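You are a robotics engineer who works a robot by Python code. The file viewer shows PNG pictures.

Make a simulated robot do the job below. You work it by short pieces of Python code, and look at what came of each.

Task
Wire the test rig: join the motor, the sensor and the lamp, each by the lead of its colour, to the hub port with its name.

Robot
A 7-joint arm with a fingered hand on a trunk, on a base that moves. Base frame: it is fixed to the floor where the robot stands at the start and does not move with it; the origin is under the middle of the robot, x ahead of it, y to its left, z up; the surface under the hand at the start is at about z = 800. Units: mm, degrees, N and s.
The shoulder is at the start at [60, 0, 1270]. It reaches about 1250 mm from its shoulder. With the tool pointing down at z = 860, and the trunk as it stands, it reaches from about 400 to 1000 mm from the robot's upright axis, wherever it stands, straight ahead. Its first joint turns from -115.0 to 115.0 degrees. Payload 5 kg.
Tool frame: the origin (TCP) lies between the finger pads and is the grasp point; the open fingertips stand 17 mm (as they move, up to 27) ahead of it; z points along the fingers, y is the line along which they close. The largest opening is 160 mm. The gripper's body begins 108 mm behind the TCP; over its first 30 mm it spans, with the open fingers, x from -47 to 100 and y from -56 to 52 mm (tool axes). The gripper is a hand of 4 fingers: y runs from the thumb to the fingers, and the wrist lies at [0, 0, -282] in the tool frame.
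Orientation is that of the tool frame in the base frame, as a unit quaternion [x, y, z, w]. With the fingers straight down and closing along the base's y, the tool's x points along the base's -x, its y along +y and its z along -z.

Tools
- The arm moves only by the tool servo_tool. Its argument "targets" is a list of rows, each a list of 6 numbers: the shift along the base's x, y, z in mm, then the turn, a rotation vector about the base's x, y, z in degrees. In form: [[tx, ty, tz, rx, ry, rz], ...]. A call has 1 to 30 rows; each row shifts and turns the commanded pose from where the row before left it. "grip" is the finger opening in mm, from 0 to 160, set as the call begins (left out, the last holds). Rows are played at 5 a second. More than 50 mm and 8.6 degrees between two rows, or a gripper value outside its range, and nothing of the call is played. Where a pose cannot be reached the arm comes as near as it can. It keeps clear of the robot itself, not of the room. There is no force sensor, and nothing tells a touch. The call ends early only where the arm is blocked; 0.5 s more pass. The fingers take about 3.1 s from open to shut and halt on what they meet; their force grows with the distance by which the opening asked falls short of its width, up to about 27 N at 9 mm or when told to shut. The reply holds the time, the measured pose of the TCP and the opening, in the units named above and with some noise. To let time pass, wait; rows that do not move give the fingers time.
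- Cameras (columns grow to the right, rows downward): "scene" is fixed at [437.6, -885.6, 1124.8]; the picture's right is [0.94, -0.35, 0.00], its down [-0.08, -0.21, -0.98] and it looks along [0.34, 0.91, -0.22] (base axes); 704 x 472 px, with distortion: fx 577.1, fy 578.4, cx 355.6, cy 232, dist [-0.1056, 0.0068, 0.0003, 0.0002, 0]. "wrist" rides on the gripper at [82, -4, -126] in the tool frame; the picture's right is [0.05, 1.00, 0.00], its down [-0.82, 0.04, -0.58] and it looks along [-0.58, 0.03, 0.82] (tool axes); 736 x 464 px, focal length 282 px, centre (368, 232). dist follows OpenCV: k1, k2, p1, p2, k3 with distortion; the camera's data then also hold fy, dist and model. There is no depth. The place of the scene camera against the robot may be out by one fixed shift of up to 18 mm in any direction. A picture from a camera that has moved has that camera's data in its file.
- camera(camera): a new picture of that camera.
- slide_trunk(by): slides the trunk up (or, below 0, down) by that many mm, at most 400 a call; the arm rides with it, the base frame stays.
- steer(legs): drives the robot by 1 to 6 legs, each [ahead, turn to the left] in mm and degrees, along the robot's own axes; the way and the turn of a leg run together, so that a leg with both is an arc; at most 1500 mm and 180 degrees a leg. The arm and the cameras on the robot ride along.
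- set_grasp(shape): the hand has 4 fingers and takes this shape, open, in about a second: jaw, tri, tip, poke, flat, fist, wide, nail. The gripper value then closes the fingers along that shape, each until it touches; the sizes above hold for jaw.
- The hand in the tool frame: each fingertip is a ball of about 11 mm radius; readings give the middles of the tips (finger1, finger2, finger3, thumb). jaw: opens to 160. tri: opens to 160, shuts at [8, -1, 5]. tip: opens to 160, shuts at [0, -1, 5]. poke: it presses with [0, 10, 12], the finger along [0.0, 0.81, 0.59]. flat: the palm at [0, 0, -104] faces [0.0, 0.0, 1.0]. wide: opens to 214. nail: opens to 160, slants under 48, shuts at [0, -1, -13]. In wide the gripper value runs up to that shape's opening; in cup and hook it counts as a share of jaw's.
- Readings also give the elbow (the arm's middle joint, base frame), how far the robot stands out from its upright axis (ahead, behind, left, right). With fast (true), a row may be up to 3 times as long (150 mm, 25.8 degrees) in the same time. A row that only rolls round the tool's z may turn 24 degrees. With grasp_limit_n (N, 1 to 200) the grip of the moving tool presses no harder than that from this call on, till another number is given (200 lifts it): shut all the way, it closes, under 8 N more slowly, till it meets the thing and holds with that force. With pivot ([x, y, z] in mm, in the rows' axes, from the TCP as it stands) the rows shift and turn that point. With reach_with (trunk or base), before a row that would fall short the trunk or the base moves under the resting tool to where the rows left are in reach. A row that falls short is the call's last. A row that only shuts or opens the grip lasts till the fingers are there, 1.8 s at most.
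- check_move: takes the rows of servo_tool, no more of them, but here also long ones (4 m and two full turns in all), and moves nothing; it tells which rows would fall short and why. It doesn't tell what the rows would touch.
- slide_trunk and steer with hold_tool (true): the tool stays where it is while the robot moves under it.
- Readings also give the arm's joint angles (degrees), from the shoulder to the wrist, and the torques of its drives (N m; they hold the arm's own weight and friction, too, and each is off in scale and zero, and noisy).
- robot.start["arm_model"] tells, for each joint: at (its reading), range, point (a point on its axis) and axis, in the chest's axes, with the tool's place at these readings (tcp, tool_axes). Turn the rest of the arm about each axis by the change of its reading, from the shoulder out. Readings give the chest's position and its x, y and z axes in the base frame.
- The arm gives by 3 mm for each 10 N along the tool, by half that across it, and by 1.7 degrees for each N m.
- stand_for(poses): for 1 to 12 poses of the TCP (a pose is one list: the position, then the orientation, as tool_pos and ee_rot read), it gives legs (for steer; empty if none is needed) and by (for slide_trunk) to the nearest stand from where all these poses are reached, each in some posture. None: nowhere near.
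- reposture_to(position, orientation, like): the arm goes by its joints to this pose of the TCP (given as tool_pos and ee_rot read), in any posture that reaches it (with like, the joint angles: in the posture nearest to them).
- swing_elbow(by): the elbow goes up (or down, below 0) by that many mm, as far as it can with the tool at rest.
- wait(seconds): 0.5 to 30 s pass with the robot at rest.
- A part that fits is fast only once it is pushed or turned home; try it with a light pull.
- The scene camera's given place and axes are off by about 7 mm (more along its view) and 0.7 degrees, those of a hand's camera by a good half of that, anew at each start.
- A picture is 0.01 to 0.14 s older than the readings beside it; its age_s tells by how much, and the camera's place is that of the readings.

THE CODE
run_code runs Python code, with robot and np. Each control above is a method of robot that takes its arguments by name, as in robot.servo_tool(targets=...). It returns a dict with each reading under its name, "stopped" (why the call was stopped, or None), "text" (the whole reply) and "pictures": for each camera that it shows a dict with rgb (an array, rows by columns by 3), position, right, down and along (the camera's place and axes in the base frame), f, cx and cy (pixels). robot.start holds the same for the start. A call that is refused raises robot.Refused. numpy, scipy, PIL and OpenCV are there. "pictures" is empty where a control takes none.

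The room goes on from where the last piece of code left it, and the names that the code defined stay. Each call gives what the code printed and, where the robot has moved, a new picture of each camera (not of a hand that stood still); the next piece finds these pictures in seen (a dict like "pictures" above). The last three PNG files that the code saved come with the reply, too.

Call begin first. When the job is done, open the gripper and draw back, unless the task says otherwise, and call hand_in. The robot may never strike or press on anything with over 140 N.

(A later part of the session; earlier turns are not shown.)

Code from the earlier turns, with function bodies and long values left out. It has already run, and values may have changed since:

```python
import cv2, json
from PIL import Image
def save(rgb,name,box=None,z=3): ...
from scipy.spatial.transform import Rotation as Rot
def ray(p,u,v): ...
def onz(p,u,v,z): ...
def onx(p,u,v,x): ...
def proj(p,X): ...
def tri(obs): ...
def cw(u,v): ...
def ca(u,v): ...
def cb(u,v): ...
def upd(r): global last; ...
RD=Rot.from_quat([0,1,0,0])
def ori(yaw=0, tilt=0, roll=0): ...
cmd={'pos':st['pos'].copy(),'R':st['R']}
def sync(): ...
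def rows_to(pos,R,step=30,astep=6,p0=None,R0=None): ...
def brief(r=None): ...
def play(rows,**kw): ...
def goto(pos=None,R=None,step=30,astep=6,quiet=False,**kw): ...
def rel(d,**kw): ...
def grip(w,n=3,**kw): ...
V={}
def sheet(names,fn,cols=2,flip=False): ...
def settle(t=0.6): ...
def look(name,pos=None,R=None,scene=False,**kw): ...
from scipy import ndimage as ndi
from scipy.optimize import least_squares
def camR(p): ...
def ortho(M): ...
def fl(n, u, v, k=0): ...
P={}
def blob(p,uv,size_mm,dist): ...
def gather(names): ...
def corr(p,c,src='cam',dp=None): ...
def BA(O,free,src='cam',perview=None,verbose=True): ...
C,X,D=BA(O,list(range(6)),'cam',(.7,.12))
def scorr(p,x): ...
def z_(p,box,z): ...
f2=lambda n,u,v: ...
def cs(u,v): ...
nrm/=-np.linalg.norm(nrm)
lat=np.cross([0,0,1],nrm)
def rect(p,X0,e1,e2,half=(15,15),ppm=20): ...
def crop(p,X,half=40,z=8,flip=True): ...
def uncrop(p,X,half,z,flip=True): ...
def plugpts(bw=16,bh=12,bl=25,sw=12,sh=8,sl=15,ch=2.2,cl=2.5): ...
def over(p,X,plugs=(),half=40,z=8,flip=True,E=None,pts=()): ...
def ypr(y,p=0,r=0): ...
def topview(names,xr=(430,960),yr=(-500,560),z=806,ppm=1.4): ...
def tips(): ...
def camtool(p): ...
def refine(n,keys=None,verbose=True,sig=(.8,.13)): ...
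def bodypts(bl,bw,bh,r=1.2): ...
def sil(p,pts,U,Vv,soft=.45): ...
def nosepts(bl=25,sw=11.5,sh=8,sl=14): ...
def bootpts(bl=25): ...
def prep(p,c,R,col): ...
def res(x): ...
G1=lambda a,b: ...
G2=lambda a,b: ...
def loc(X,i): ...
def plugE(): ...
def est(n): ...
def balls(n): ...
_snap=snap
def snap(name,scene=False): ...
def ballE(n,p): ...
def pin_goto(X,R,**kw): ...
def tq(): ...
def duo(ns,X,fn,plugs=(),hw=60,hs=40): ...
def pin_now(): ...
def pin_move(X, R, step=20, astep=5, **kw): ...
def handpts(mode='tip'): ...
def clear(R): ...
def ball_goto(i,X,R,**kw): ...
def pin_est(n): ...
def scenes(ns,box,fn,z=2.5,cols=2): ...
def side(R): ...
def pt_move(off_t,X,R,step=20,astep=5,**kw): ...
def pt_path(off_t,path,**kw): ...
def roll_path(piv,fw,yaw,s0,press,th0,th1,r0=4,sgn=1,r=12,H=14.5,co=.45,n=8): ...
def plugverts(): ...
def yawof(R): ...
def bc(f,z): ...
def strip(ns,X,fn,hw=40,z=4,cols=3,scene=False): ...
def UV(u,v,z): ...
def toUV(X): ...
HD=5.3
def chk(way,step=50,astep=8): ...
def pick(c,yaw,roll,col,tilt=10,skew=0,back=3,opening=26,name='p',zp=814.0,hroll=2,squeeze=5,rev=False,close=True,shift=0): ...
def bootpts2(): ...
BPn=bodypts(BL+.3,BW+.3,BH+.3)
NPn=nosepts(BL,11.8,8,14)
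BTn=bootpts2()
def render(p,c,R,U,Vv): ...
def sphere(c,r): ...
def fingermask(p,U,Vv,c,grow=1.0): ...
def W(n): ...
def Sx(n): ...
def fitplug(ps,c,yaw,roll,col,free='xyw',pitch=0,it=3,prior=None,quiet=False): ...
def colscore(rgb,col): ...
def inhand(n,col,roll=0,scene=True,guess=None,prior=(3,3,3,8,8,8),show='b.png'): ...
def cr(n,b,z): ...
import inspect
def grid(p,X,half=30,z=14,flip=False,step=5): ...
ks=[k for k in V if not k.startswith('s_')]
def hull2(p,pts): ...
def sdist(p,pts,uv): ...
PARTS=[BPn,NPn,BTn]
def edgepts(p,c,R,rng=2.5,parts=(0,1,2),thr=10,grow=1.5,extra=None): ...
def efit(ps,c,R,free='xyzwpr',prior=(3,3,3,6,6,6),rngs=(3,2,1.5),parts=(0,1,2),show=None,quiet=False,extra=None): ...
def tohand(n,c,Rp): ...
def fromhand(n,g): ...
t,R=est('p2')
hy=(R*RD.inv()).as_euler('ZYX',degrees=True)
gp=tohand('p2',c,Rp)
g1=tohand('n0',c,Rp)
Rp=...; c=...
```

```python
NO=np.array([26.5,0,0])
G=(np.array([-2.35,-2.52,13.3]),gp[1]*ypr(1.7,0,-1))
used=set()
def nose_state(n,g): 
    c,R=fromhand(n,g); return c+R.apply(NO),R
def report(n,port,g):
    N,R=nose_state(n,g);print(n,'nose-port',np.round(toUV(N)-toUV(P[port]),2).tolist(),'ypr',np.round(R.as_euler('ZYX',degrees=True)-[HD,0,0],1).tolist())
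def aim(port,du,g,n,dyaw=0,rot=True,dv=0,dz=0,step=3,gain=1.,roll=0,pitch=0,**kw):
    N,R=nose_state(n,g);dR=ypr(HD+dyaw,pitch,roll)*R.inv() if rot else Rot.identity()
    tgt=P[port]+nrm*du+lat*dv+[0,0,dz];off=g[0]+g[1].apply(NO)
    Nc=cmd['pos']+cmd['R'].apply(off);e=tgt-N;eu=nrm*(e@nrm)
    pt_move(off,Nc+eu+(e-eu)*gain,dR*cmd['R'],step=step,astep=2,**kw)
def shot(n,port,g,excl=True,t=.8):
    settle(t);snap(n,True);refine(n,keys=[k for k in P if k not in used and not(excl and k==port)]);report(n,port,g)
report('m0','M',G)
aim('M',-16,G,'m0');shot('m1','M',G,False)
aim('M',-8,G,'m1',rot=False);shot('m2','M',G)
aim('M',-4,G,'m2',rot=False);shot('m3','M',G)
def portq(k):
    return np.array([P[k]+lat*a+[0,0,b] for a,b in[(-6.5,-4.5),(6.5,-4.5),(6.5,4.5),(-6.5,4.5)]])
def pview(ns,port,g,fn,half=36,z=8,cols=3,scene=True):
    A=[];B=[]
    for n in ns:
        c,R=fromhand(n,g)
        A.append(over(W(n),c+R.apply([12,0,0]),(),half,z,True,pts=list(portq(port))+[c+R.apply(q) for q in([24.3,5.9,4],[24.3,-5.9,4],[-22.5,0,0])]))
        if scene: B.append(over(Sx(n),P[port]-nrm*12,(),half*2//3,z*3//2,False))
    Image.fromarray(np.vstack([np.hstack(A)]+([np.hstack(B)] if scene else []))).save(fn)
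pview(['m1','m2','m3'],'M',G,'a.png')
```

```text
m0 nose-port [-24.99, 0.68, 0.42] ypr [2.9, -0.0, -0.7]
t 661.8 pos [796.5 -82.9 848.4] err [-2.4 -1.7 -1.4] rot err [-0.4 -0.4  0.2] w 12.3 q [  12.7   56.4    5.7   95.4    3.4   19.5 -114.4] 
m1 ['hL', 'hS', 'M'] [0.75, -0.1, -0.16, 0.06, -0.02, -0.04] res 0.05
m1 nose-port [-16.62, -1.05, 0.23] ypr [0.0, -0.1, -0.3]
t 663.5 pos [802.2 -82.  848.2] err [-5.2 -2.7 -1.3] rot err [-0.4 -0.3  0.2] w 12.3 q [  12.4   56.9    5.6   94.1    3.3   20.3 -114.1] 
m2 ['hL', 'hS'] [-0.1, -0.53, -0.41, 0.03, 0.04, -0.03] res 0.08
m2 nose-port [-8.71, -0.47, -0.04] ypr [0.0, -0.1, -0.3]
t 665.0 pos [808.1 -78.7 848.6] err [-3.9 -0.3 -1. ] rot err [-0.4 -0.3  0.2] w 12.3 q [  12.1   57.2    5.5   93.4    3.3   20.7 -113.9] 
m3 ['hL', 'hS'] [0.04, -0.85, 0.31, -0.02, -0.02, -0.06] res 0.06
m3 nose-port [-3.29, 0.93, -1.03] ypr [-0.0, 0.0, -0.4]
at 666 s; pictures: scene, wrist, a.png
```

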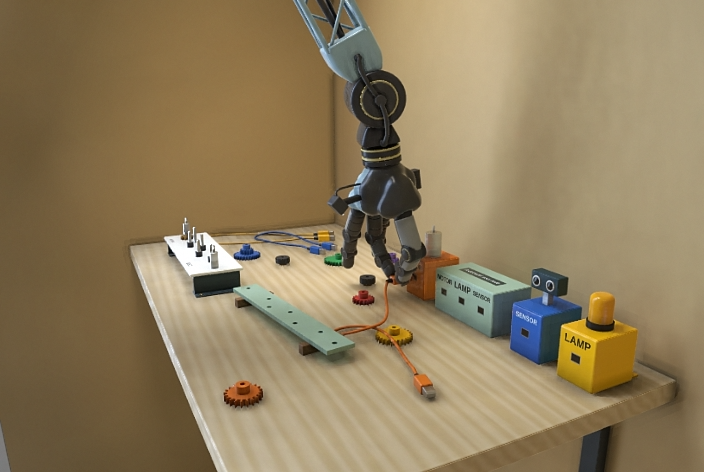

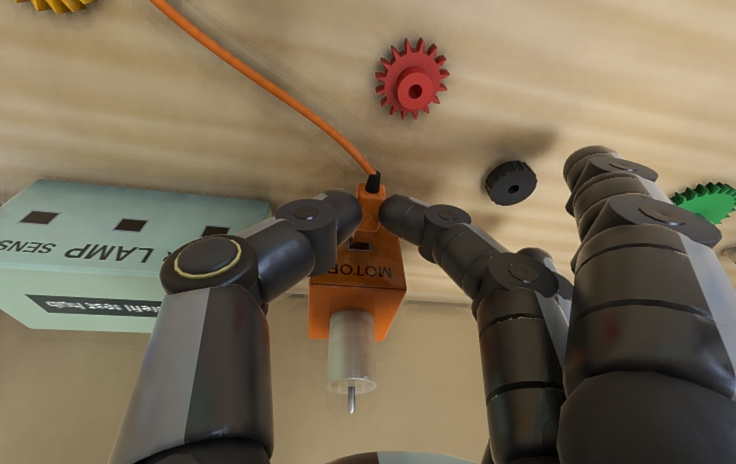

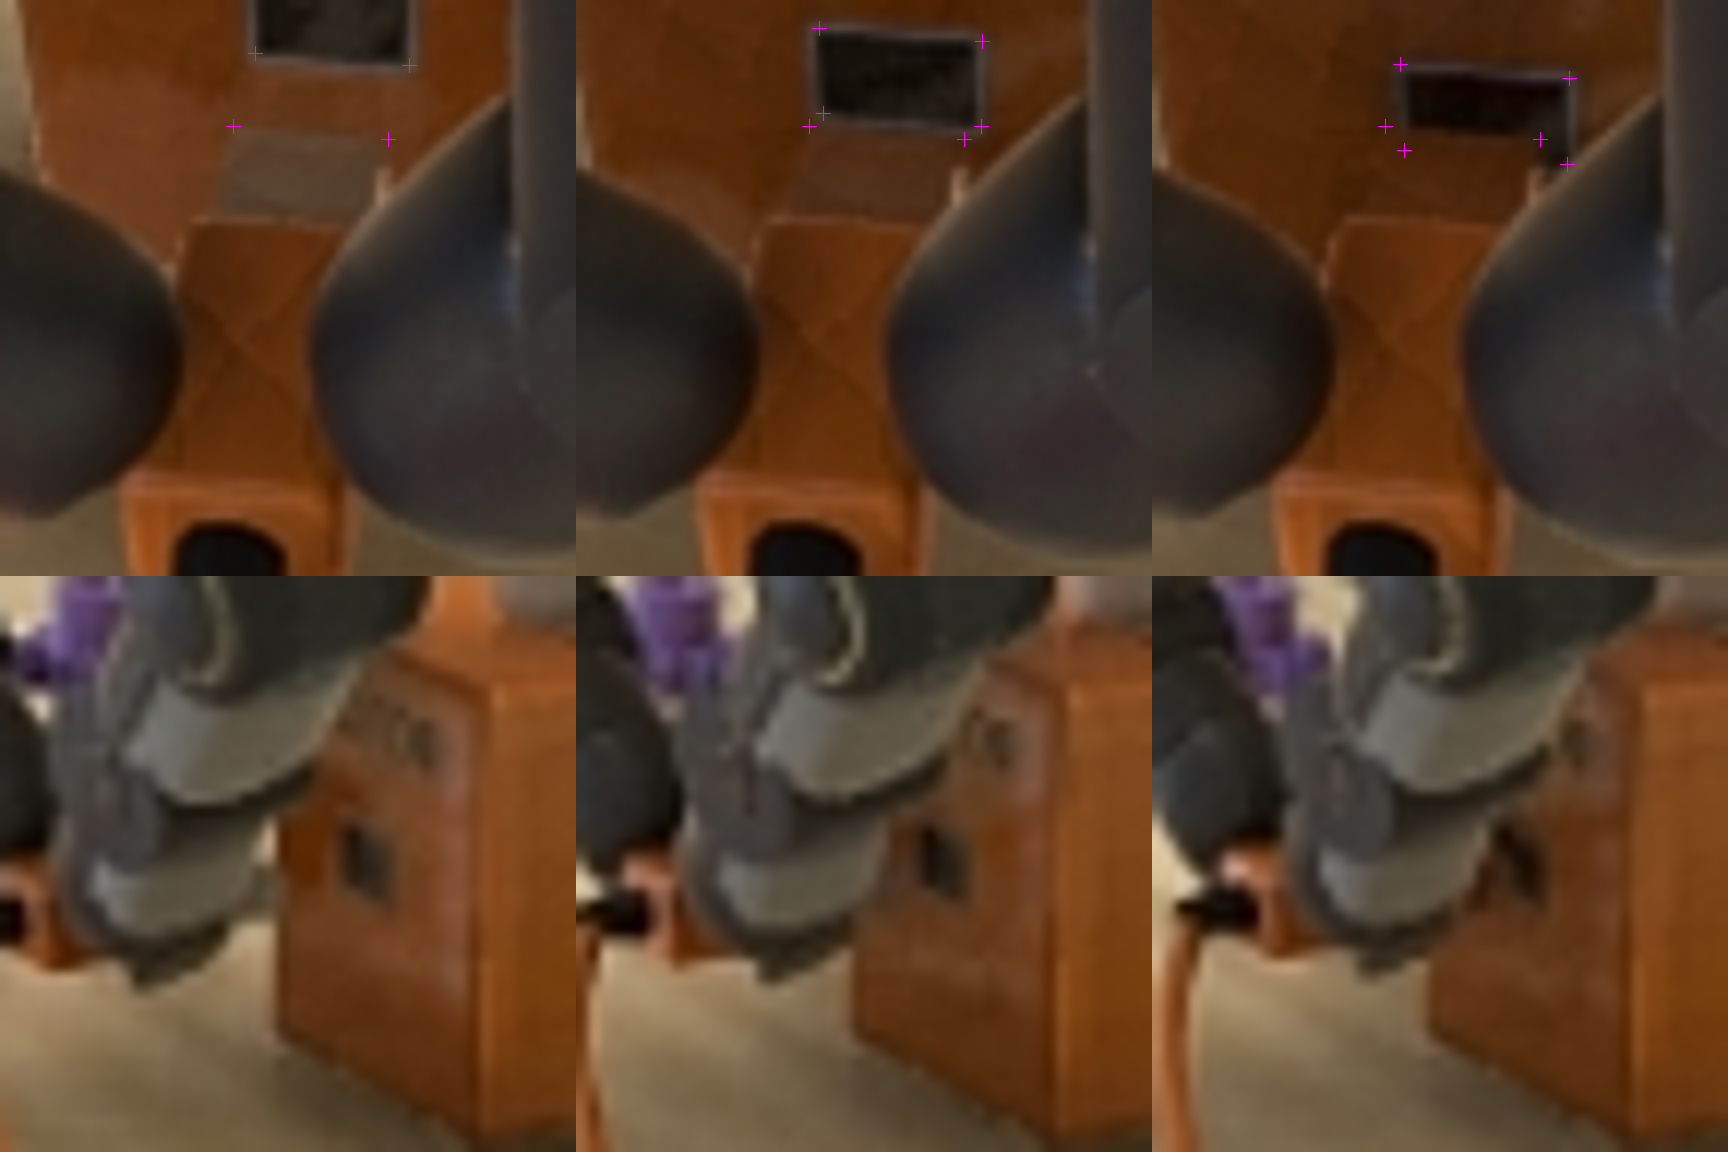

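```python
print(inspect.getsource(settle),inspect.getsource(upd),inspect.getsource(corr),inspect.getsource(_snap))
def rimpts(p,k,down=3.,rng=2.):
    img=p['rgb'].astype(np.float32).max(2);out=[]
    S=[(P[k]+lat*a+[0,0,4.5],np.array([0,0,1.]),lat) for a in np.arange(-5,5.1,1)]
    for sg in(-1,1): S+=[(P[k]+lat*6.5*sg+[0,0,b],lat*sg,np.array([0,0,1.])) for b in np.arange(3.5,4.4-down,-.6)]
    ts=np.arange(-rng-1,rng+1.01,.25)
    for X,nn,tg in S:
        a=proj(p,X);g=proj(p,X+tg)-a;g/=np.linalg.norm(g);b=np.array([g[1],-g[0]])
        if b@(proj(p,X+nn)-a)<0: b=-b
        if fingermask(p,a[:1],a[1:],X,0.)[0]>.3: continue
        xy=a+ts[:,None]*b;pr=ndi.map_coordinates(img,[xy[:,1],xy[:,0]],order=1)
        gr=pr[4:]-pr[:-4];tt=ts[2:-2];m=np.argmax(gr)
        if gr[m]<8 or m<1 or m>len(gr)-2: continue
        w=np.clip(gr[max(0,m-4):m+5]-.5*gr[m],0,None);t0=(w*tt[max(0,m-4):m+5]).sum()/w.sum()
        out.append((X,b,a+t0*b))
    return out
def refine2(n,port,down=3.,sig=(.7,.13),verbose=True):
    refine(n,keys=[k for k in P if k not in used and k!=port],verbose=False)
    p=W(n);obs=[]
    for k,X in P.items():
        if k in used or k==port: continue
        dep=(X-p['position'])@p['along']
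        if dep<30: continue
        uv=proj(p,X)
        if k[1:].isdigit()==False and max(fingermask(p,*proj(p,portq(k)).T,X,1.))>.3: continue
        b=blob(V[n],uv,6.5 if k[1:].isdigit() else 11,dep)
        if b is not None and np.linalg.norm(b-uv)<3: obs.append((k,b))
    for it in range(2):
        rp=rimpts(W(n),port,down,3. if it==0 else 1.5)
        def f(d):
            q=corr(V[n],C,'cam',d);r=[d[:3]/sig[0],d[3:]/sig[1]]
            if obs: r.append((proj(q,np.array([P[k] for k,_ in obs]))-np.array([b for _,b in obs])).ravel()/.25)
            if rp: r.append(((proj(q,np.array([x[0] for x in rp]))-np.array([x[2] for x in rp]))*np.array([x[1] for x in rp])).sum(1)/.5)
            return np.concatenate(r)
        o=least_squares(f,D[n],loss='soft_l1',f_scale=1.5);D[n]=o.x
    if verbose: print(n,[k for k,_ in obs],len(rp),np.round(o.x,2).tolist(),'rimres',np.round(o.fun[-len(rp):]*.5,1).tolist() if verbose>1 else np.round(np.median(np.abs(o.fun[-len(rp):]))*.5,2))
for n in['m1','m2','m3']:
    refine2(n,'M',verbose=2);report(n,'M',G)
```

```text
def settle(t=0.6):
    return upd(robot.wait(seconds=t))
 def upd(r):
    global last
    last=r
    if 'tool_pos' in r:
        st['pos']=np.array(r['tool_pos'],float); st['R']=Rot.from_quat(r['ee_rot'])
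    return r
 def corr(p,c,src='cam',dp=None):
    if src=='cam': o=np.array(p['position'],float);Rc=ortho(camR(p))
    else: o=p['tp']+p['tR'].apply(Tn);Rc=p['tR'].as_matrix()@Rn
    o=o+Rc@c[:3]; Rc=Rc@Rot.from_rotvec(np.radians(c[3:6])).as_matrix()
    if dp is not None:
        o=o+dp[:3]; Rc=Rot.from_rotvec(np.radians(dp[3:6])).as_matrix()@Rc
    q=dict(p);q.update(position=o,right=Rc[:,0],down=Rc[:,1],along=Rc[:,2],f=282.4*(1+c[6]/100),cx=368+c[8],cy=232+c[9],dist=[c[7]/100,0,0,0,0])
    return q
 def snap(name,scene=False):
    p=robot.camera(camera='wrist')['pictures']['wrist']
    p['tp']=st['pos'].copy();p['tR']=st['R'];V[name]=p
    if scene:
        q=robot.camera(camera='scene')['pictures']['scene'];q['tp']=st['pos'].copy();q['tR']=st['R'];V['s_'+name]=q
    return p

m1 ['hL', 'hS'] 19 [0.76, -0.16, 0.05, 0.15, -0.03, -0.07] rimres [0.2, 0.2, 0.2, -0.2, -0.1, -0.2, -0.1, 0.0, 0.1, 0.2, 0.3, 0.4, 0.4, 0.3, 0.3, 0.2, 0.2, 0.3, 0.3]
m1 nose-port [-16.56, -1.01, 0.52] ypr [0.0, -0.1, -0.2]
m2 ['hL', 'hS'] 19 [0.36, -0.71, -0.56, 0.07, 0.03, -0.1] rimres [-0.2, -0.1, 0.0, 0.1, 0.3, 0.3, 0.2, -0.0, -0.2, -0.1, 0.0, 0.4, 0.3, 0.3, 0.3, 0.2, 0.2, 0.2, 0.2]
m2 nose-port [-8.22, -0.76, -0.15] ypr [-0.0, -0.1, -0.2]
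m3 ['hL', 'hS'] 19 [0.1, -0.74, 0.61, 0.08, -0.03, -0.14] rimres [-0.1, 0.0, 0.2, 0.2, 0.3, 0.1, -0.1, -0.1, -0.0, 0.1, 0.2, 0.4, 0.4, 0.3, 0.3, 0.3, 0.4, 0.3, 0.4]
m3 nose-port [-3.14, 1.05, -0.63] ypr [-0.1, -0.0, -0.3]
at 666 s; pictures: none, as the robot has not moved
```

```python
def shot(n,port,g,t=.8,down=3.):
    settle(t);snap(n,True);refine2(n,port,down,verbose=False);report(n,port,g)
shot('m4','M',G);shot('m5','M',G)
aim('M',-3,G,'m5',rot=False,gain=.7);shot('m6','M',G);shot('m7','M',G)
aim('M',-2,G,'m7',rot=False,gain=.7);shot('m8','M',G);shot('m9','M',G)
pview(['m5','m7','m9'],'M',G,'a.png',scene=False)
```

```text
m4 nose-port [-3.12, 1.02, -0.63] ypr [-0.1, -0.0, -0.3]
m5 nose-port [-3.1, 0.99, -0.67] ypr [-0.1, -0.0, -0.3]
t 668.1 pos [806.7 -81.4 849.2] err [-5.5 -2.3 -0.8] rot err [-0.4 -0.4  0.2] w 11.8 q [  12.2   57.1    5.6   93.5    3.2   20.7 -113.9] 
m6 nose-port [-3.6, 0.07, 0.28] ypr [-0.1, -0.0, -0.2]
m7 nose-port [-3.59, 0.09, 0.3] ypr [-0.1, -0.0, -0.2]
t 670.1 pos [808.  -79.1 849.6] err [-5.8 -0.1 -0.2] rot err [-0.4 -0.3  0.2] w 11.8 q [  12.1   57.3    5.5   93.2    3.2   20.8 -113.8] 
m8 nose-port [-2.35, 0.63, 0.27] ypr [-0.0, 0.1, -0.2]
m9 nose-port [-2.36, 0.63, 0.28] ypr [-0.0, 0.1, -0.2]
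at 672 s; pictures: scene, wrist, a.png
```

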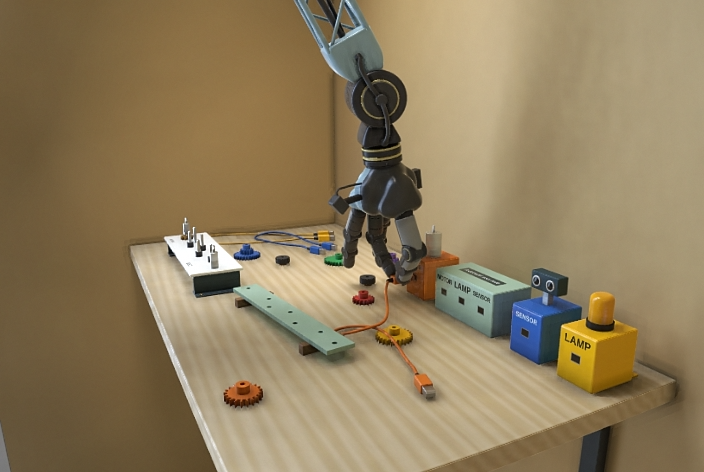

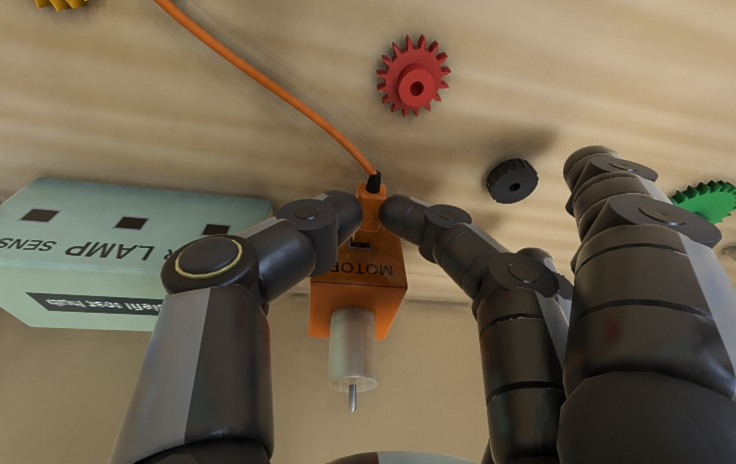

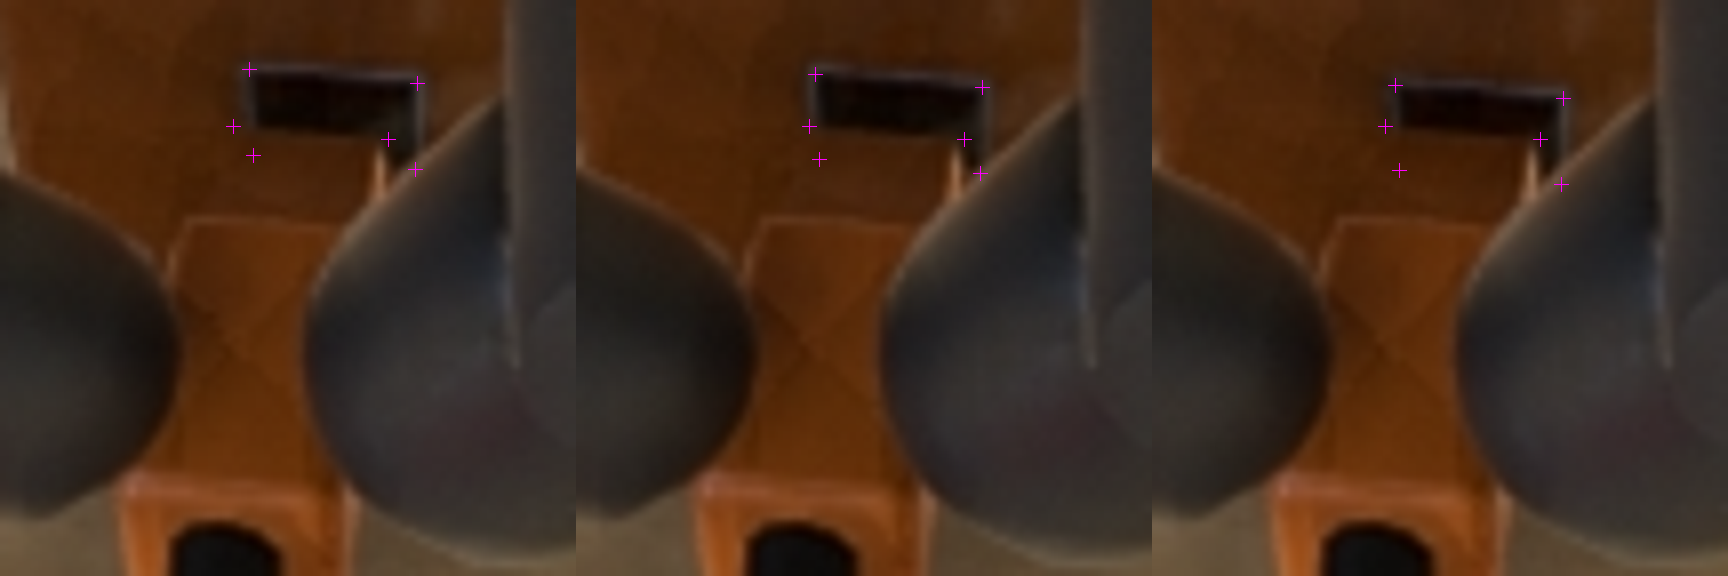

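```python
GG={}
def track(n,g,free='xyw',parts=(0,1,2),prior=(1,1,1,2,2,2),show=None):
    c,R=fromhand(n,g);c,R=efit([W(n)],c,R,free,prior=prior,rngs=(2,1.5),parts=parts,quiet=True,show=show)
    GG[n]=tohand(n,c,R);return GG[n]
def shot(n,port,g,t=.6,down=3.,parts=(0,1,2),free='xyw'):
    settle(t);snap(n,True);refine2(n,port,down,verbose=False);g2=track(n,g,free,parts);report(n,port,g2)
    print('   in hand',np.round(g2[0]-g[0],2).tolist(),np.round((g[1].inv()*g2[1]).as_euler('ZYX',degrees=True),1),'tq',tq(),'w',last.get('opening',None));return g2
for n in['m0','m1','m3','m9']: g2=track(n,G);report(n,'M',g2);print(np.round(g2[0]-G[0],2).tolist(),np.round((G[1].inv()*g2[1]).as_euler('ZYX',degrees=True),1))
n='m9'
for i in range(5):
    aim('M',-1.2,GG[n],n,rot=False,gain=.8);n='m1%d'%i;shot(n,'M',G,down=2)
    e=toUV(nose_state(n,GG[n])[0])-toUV(P['M'])
    if abs(e[1])<.3 and abs(e[2])<.7: break
n0=n
aim('M',2.5,GG[n],n,rot=False,step=1.3);shot('m20','M',G,down=1,parts=(0,2))
pview([n0,'m20'],'M',G,'a.png',z=10,scene=False)
```

```text
m0 nose-port [-25.04, 0.81, 0.42] ypr [3.1, -0.0, -0.7]
[0.04, 0.03, -0.01] [ 0.2 -0.   0. ]
m1 nose-port [-16.69, -1.33, 0.52] ypr [-0.3, -0.1, -0.2]
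[0.15, -0.16, -0.03] [-0.3  0.  -0. ]
m3 nose-port [-2.86, 1.22, -0.63] ypr [0.1, -0.0, -0.3]
[-0.28, 0.03, 0.05] [ 0.2 -0.   0. ]
m9 nose-port [-2.17, 0.93, 0.28] ypr [0.1, 0.1, -0.2]
[-0.21, 0.22, 0.05] [ 0.1 -0.  -0. ]
t 672.1 pos [811.9 -79.7 847.3] err [-2.9 -0.  -2.3] rot err [-0.4 -0.3  0.2] w 11.6 q [  12.1   57.4    5.5   92.8    3.2   21.  -113.8] 
m10 nose-port [-0.15, -0.41, -0.09] ypr [0.3, 0.0, -0.3]
   in hand [-0.13, -0.56, 0.0] [ 0.4 -0.  -0. ] tq [ -1.9 -46.4  -0.9 -10.6   0.1   0.3  -0.1] w None
t 673.2 pos [808.6 -81.1 846.9] err [-5.2 -1.7 -2.8] rot err [-0.4 -0.4  0.2] w 4.9 q [  12.2   57.3    5.6   93.1    3.2   20.9 -113.9] 
m11 nose-port [-0.08, -0.83, -0.19] ypr [-0.3, -0.1, -0.2]
   in hand [-1.46, -0.21, 0.26] [-0.2  0.  -0. ] tq [ -1.6 -44.8  -0.6  -9.2  -0.    0.2  -0.2] w None
t 674.4 pos [808.7 -80.6 849.6] err [-3.9 -1.7 -0.2] rot err [-0.4 -0.4  0.2] w 4.9 q [  12.2   57.2    5.6   93.2    3.2   20.8 -113.8] 
m12 nose-port [-0.07, -1.0, 0.58] ypr [-0.5, -0.1, -0.2]
   in hand [-2.25, -0.71, 0.39] [-0.5  0.  -0. ] tq [ -1.6 -46.2  -2.  -10.4   0.1   0.1  -0.1] w None
t 675.6 pos [807.6 -78.7 848.6] err [-3.8 -0.5 -0.8] rot err [-0.4 -0.4  0.2] w 4.9 q [  12.1   57.1    5.6   93.5    3.2   20.6 -113.7] 
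m13 nose-port [-4.34, 2.3, 0.44] ypr [0.1, 0.1, -0.2]
   in hand [0.6, 0.3, -0.1] [ 0.2 -0.  -0. ] tq [ -1.5 -45.3  -1.  -10.5   0.1   0.2  -0.1] w None
t 676.9 pos [810.1 -80.9 847.7] err [-4.6 -1.2 -1.3] rot err [-0.4 -0.4  0.2] w 4.9 q [  12.2   57.4    5.6   92.9    3.1   21.  -113.8] 
m14 nose-port [-1.14, -0.41, -0.62] ypr [0.6, -0.0, -0.2]
   in hand [0.26, 0.05, -0.05] [ 0.6 -0.   0. ] tq [ -2.1 -45.8  -0.6 -10.1   0.2   0.2  -0. ] w None
t 678.4 pos [813.5 -79.7 848.4] err [-4.8 -0.7 -1.2] rot err [-0.4 -0.4  0.2] w 4.9 q [  12.1   57.6    5.6   92.4    3.    21.3 -113.7] 
m20 nose-port [3.81, -4.0, -0.2] ypr [-3.9, -0.0, -0.2]
   in hand [-1.31, -1.63, 0.17] [-3.9  0.  -0. ] tq [ -1.3 -44.8  -0.2 -10.6   0.2   0.2  -0. ] w None
at 679 s; pictures: scene, wrist, a.png
```

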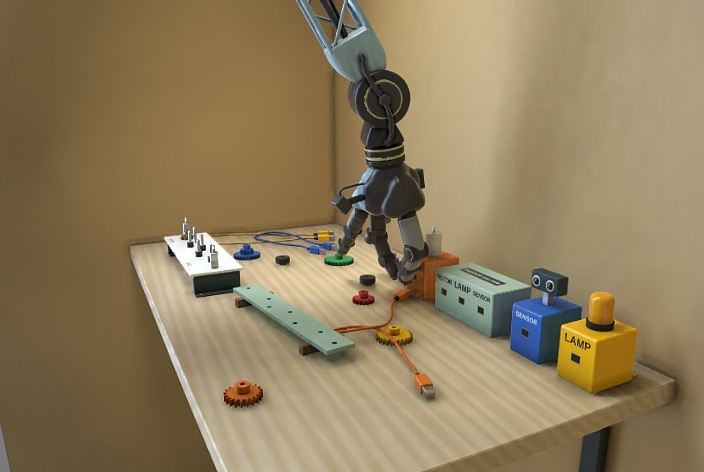

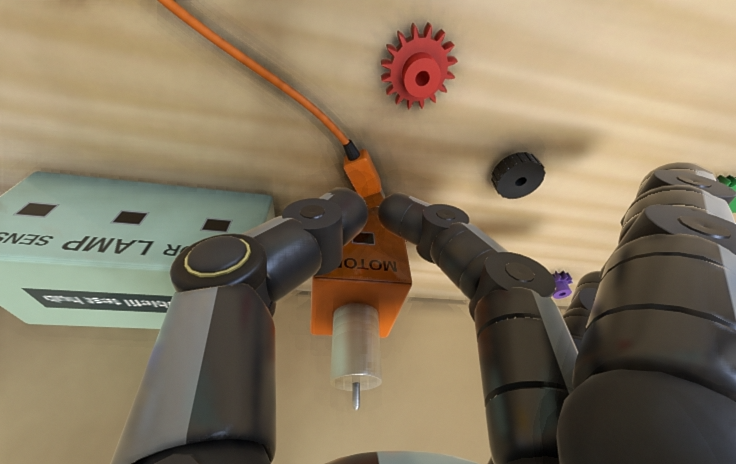

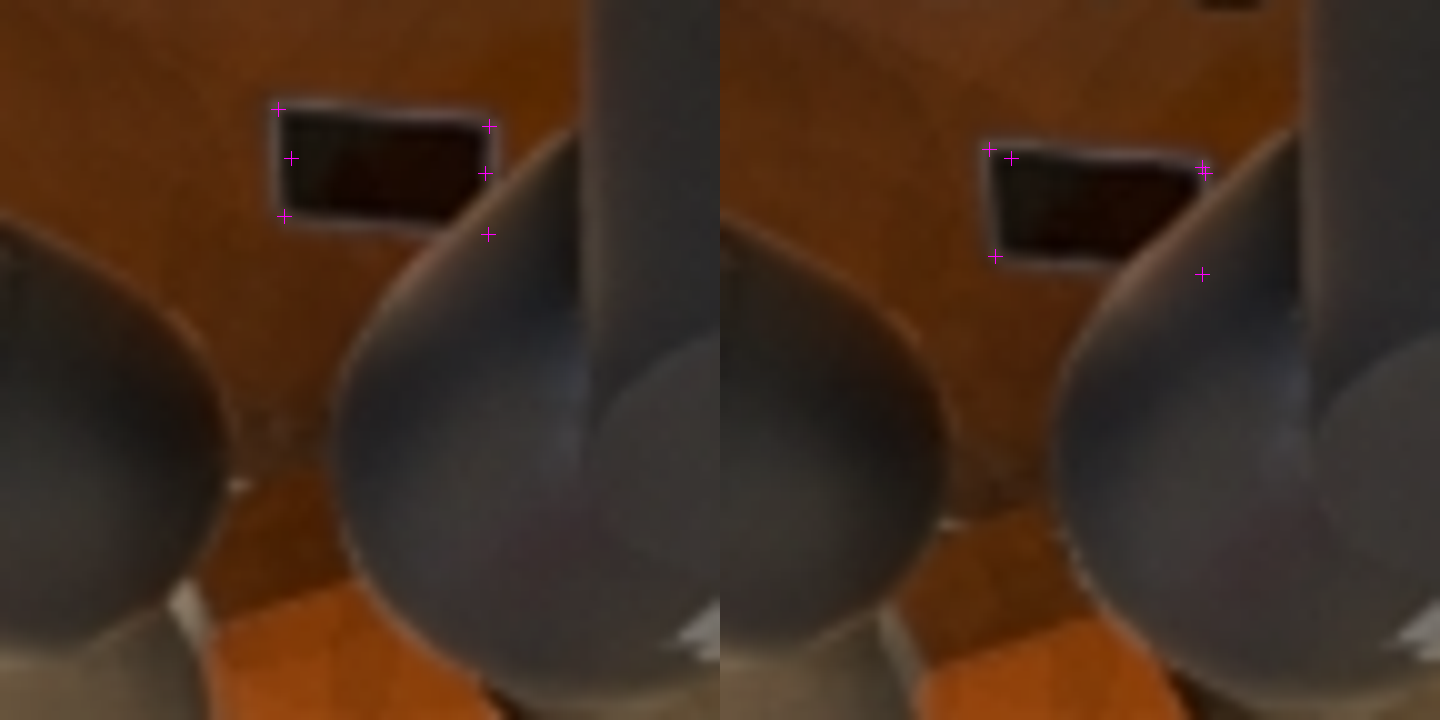

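```python
print([k for k in V if not k.startswith('s_')])
pin_move(UV(775,-165,875),None,step=6,grip=26);settle();snap('d0',True);refine('d0')
strip(['m0','m3','m5','m9','m10','m11'],balls('m9')[[1,3]].mean(0),'a.png',hw=45,z=6)
duo(['d0'],UV(805,-165,809),'b.png',hw=60,hs=40)
for n in['p1','p2','p3','n0','n9','m0','m3','m5','m9','m10']: print(n,V[n]['ft'][[1,3]].tolist())
```

```text
['w0', 'a1', 'a2', 'a3', 'b1', 'b2', 'b3', 'b4', 'c1', 'c2', 'c3', 'c4', 'd1', 'd2', 'd3', 'd4', 'd5', 'e1', 'tmp', 'e2', 'f1', 'f2', 'f3', 'f4', 'f5', 'f6', 'f7', 'f8', 'g0', 'g1', 'g2', 'g3', 'g4', 'g5', 'g6', 'g7', 'g8', 'g9', 'g10', 'g11', 'g12', 'g13', 'g14', 'g15', 'g16', 'g17', 'g18', 'h0', 'h1', 'h2', 'h3', 'h4', 'h5', 'h6', 'h7', 'i0', 'i1', 'j0', 'j1', 'j2', 'j3', 'k0', 'k1', 'k2', 'k3', 'k4', 'k5', 'k6', 'k7', 'm0', 'm1', 'm2', 'm3', 'm10', 'm14', 'n0', 'n1', 'n2', 'n3', 'q1', 'q2', 'q3', 'nail14', 'nail0', 'tri14', 'tri0', 'poke14', 'poke0', 'fist14', 'fist0', 'r0', 'r1', 'r2', 'r3', 'r4', 'r5', 'p0', 'p1', 'p2', 'p3', 's1', 's2', 's3', 's4', 's5', 's6', 't0', 't1', 'n4', 'n5', 'n6', 'n7', 'n8', 'n9', 'n10', 'n11', 'n12', 'n13', 'n14', 'm4', 'm5', 'm6', 'm7', 'm8', 'm9', 'm11', 'm12', 'm13', 'm20']
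t 681.1 pos [781.3 -92.7 878.4] err [-4.6 -0.5 -1.8] rot err [-0.4 -0.4  0.2] w 25.9 q [  14.4   52.8    6.5   98.6    2.4   20.  -114.5] 
d0 ['hL', 'hS', 'M'] [-0.25, 0.08, -0.05, -0.02, 0.02, 0.02] res 0.03
p1 [[0.3, 22.7, 5.8], [-0.2, -25.2, 3.9]]
p2 [[0.4, 12.9, 4.6], [0.4, -18.0, 3.5]]
p3 [[0.4, 12.9, 4.6], [0.4, -18.0, 3.5]]
n0 [[0.4, 12.9, 4.6], [0.4, -18.0, 3.5]]
n9 [[0.4, 12.9, 4.6], [0.4, -18.0, 3.5]]
m0 [[0.4, 12.9, 4.6], [0.4, -18.0, 3.5]]
m3 [[0.4, 12.9, 4.6], [0.4, -18.0, 3.5]]
m5 [[0.4, 12.9, 4.6], [0.4, -18.0, 3.5]]
m9 [[0.4, 12.9, 4.6], [0.4, -18.0, 3.5]]
m10 [[0.0, 5.9, 4.0], [-0.2, -12.6, 1.2]]
at 682 s; pictures: scene, wrist, a.png, b.png
```

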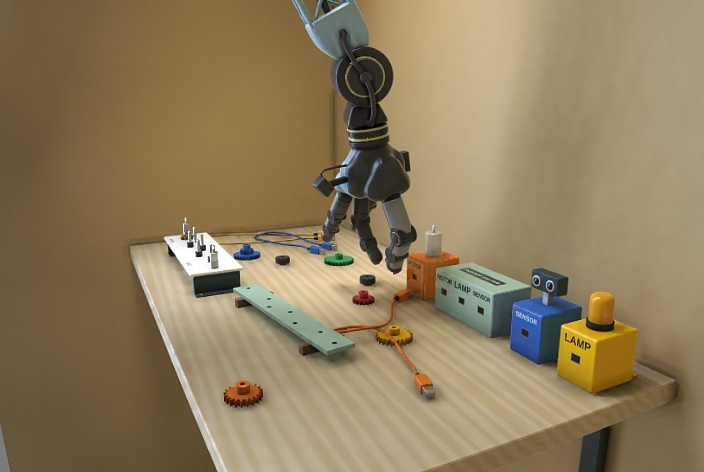

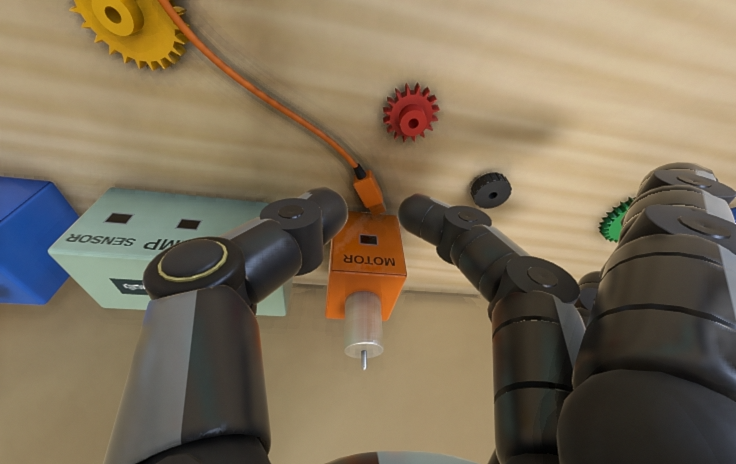

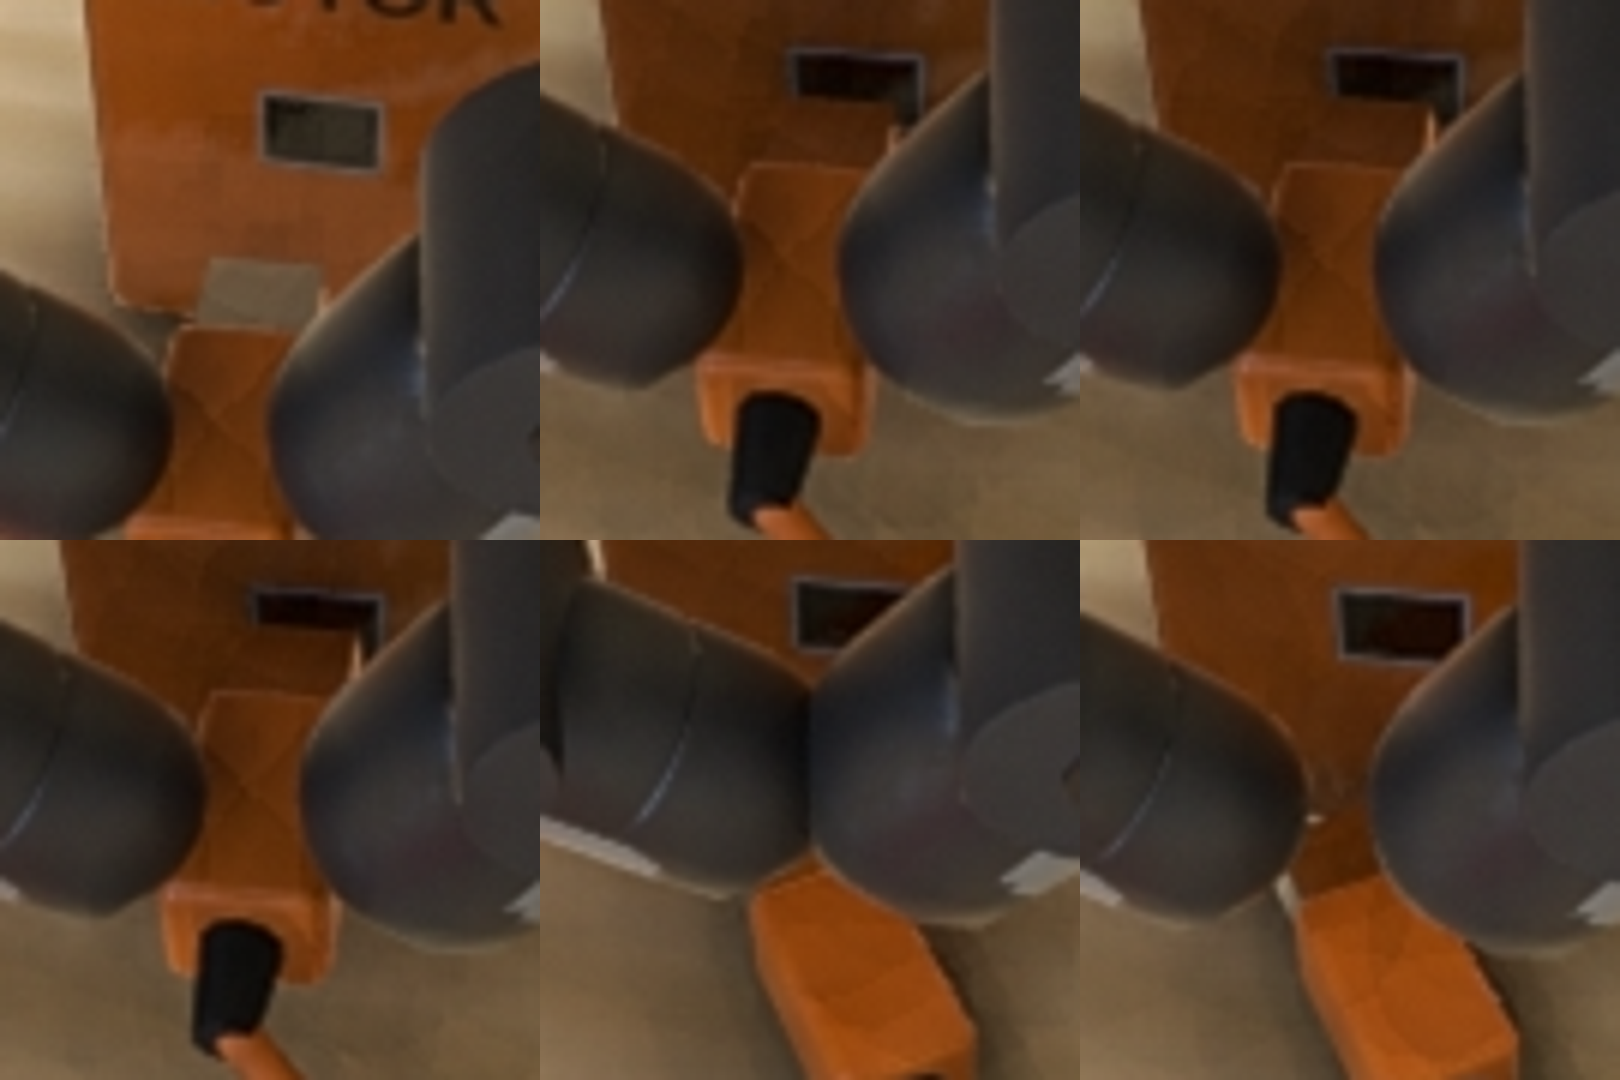

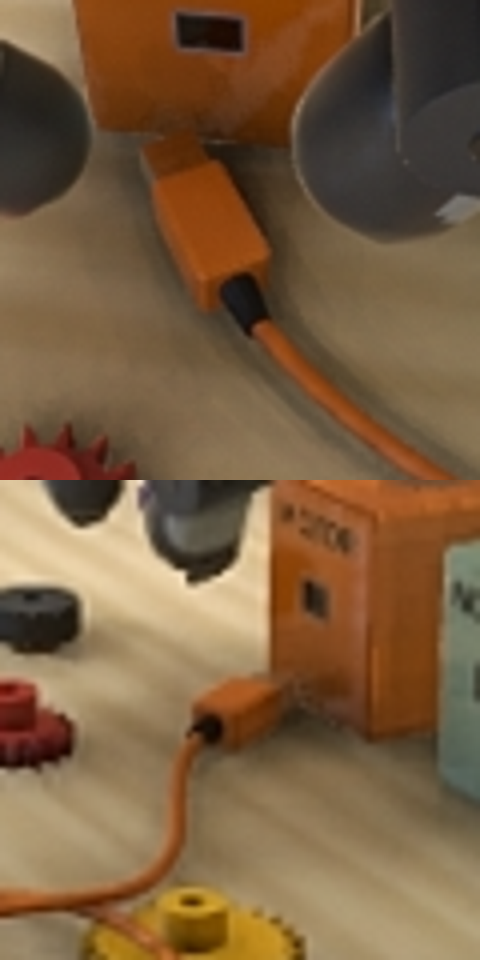

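```python
for n in['nail14','nail0','tri14','tri0']:
    print(n,V[n].get('ft'), 's_'+n in V)
A=[over(W(n),est(n)[0]+est(n)[1].apply([0,0,-10]),(),110,3) for n in['nail14','nail0']]
B=[over(Sx(n),est(n)[0]+est(n)[1].apply([0,0,-20]),(),110,3,False) for n in['nail14','nail0']]
Image.fromarray(np.vstack([np.hstack(A),np.hstack(B)])).save('a.png')
print(robot.start['text'][:3000])
```

```text
nail14 [[ 30.  124.  -15.5]
 [ -0.3  17.4 -12.2]
 [-30.2 122.7 -13.5]
 [  0.6 -19.7 -14.4]] True
nail0 [[ 29.2  94.6   4.7]
 [  0.4   5.2 -12.1]
 [-30.3  93.9   4.4]
 [  0.2 -10.6 -15.4]] True
tri14 [[ 29.8  16.8   6.7]
 [ -0.2  17.4   7. ]
 [-30.  123.6 -15.1]
 [  0.  -20.2   4.3]] True
tri0 [[ 30.3  -9.2  -1.4]
 [ -0.3   9.2   7.3]
 [-30.1  97.1   2.7]
 [  0.4  -6.3   2.3]] True
clock: 0.0
tool_pos: [603.3, -300.0, 1052.5]
ee_rot: [0.001, 1.0, 0.001, 0.0]
width: 159.7
shape: jaw
fingertips: [[30.9, 90.0, 7.8], [-0.4, 89.9, 6.7], [-29.8, 89.9, 5.7], [-0.1, -91.7, 4.6]]
joint angles: [47.1, 34.2, 23.1, 109.7, -20.0, 40.0, -102.0]
joint torques: [-2.17, -35.09, -0.39, -11.66, -0.05, 0.55, -0.12]
elbow: [285.5, -219.0, 1662.1]
trunk travel left (down, up): [-625.0, 365.0]
robot x, y, heading: [-0.1, -1.2, -0.3]
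stands out: [665.0, 310.0, 350.0, 408.0]
chest position: [0.2, -0.1, 1270.4]
chest axes: [[1.0, 0.0, -0.0001], [0.0, 1.0, 0.0001], [0.0001, -0.0001, 1.0]]
at 682 s; pictures: a.png
```

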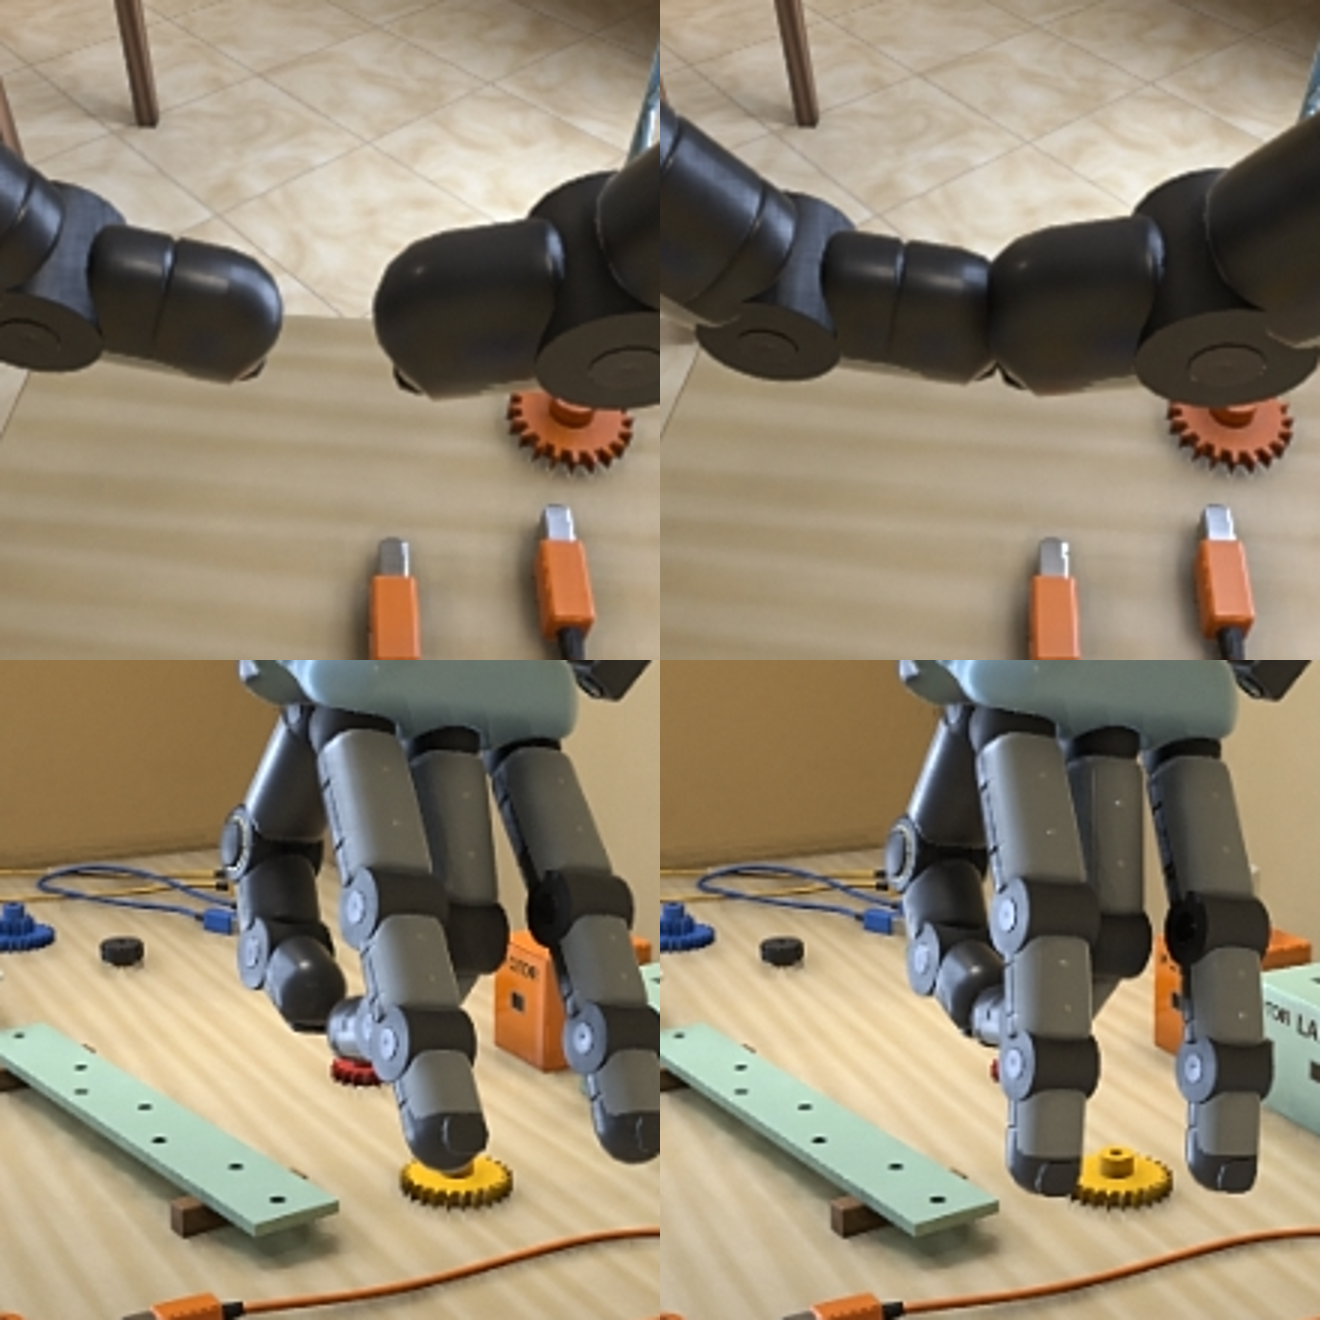

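```python
c0=onz(W('d0'),368,190,809.2);print(toUV(c0))
c,R=efit([W('d0')],c0,ypr(35),'xyw',prior=(5,5,5,15,15,15),rngs=(5,3,2,1.5),show='a.png')
cB,RB=c,R
for k in ['HP','HB','hand_pts','FP']:
    if k in globals(): print(k,np.array(globals()[k]).shape)
print(last['text'])
```

```text
[ 806.3 -159.5  809.2]
efit uv [804.99, -159.86, 809.2] ypr [36.7, 0.0, 0.0] n [152] med 0.1
clock: 681.7
tool_pos: [782.1, -94.1, 879.1]
ee_rot: [-0.099, 0.991, 0.029, 0.088]
width: 25.9
shape: tip
fingertips: [[29.7, 123.5, -14.1], [0.3, 22.3, 5.9], [-30.2, 124.7, -14.7], [0.3, -26.2, 4.1]]
joint angles: [14.4, 52.9, 6.5, 98.5, 2.4, 20.1, -114.5]
joint torques: [-2.6, -42.29, -0.85, -10.37, 0.18, 0.31, 0.1]
elbow: [469.9, -100.6, 1534.2]
trunk travel left (down, up): [-625.0, 365.0]
robot x, y, heading: [-0.1, -1.2, -0.3]
stands out: [813.0, 310.0, 350.0, 350.0]
chest position: [0.8, 1.2, 1269.2]
chest axes: [[1.0, 0.0, -0.0001], [0.0, 1.0, 0.0], [0.0001, 0.0, 1.0]]
at 682 s; pictures: a.png
```

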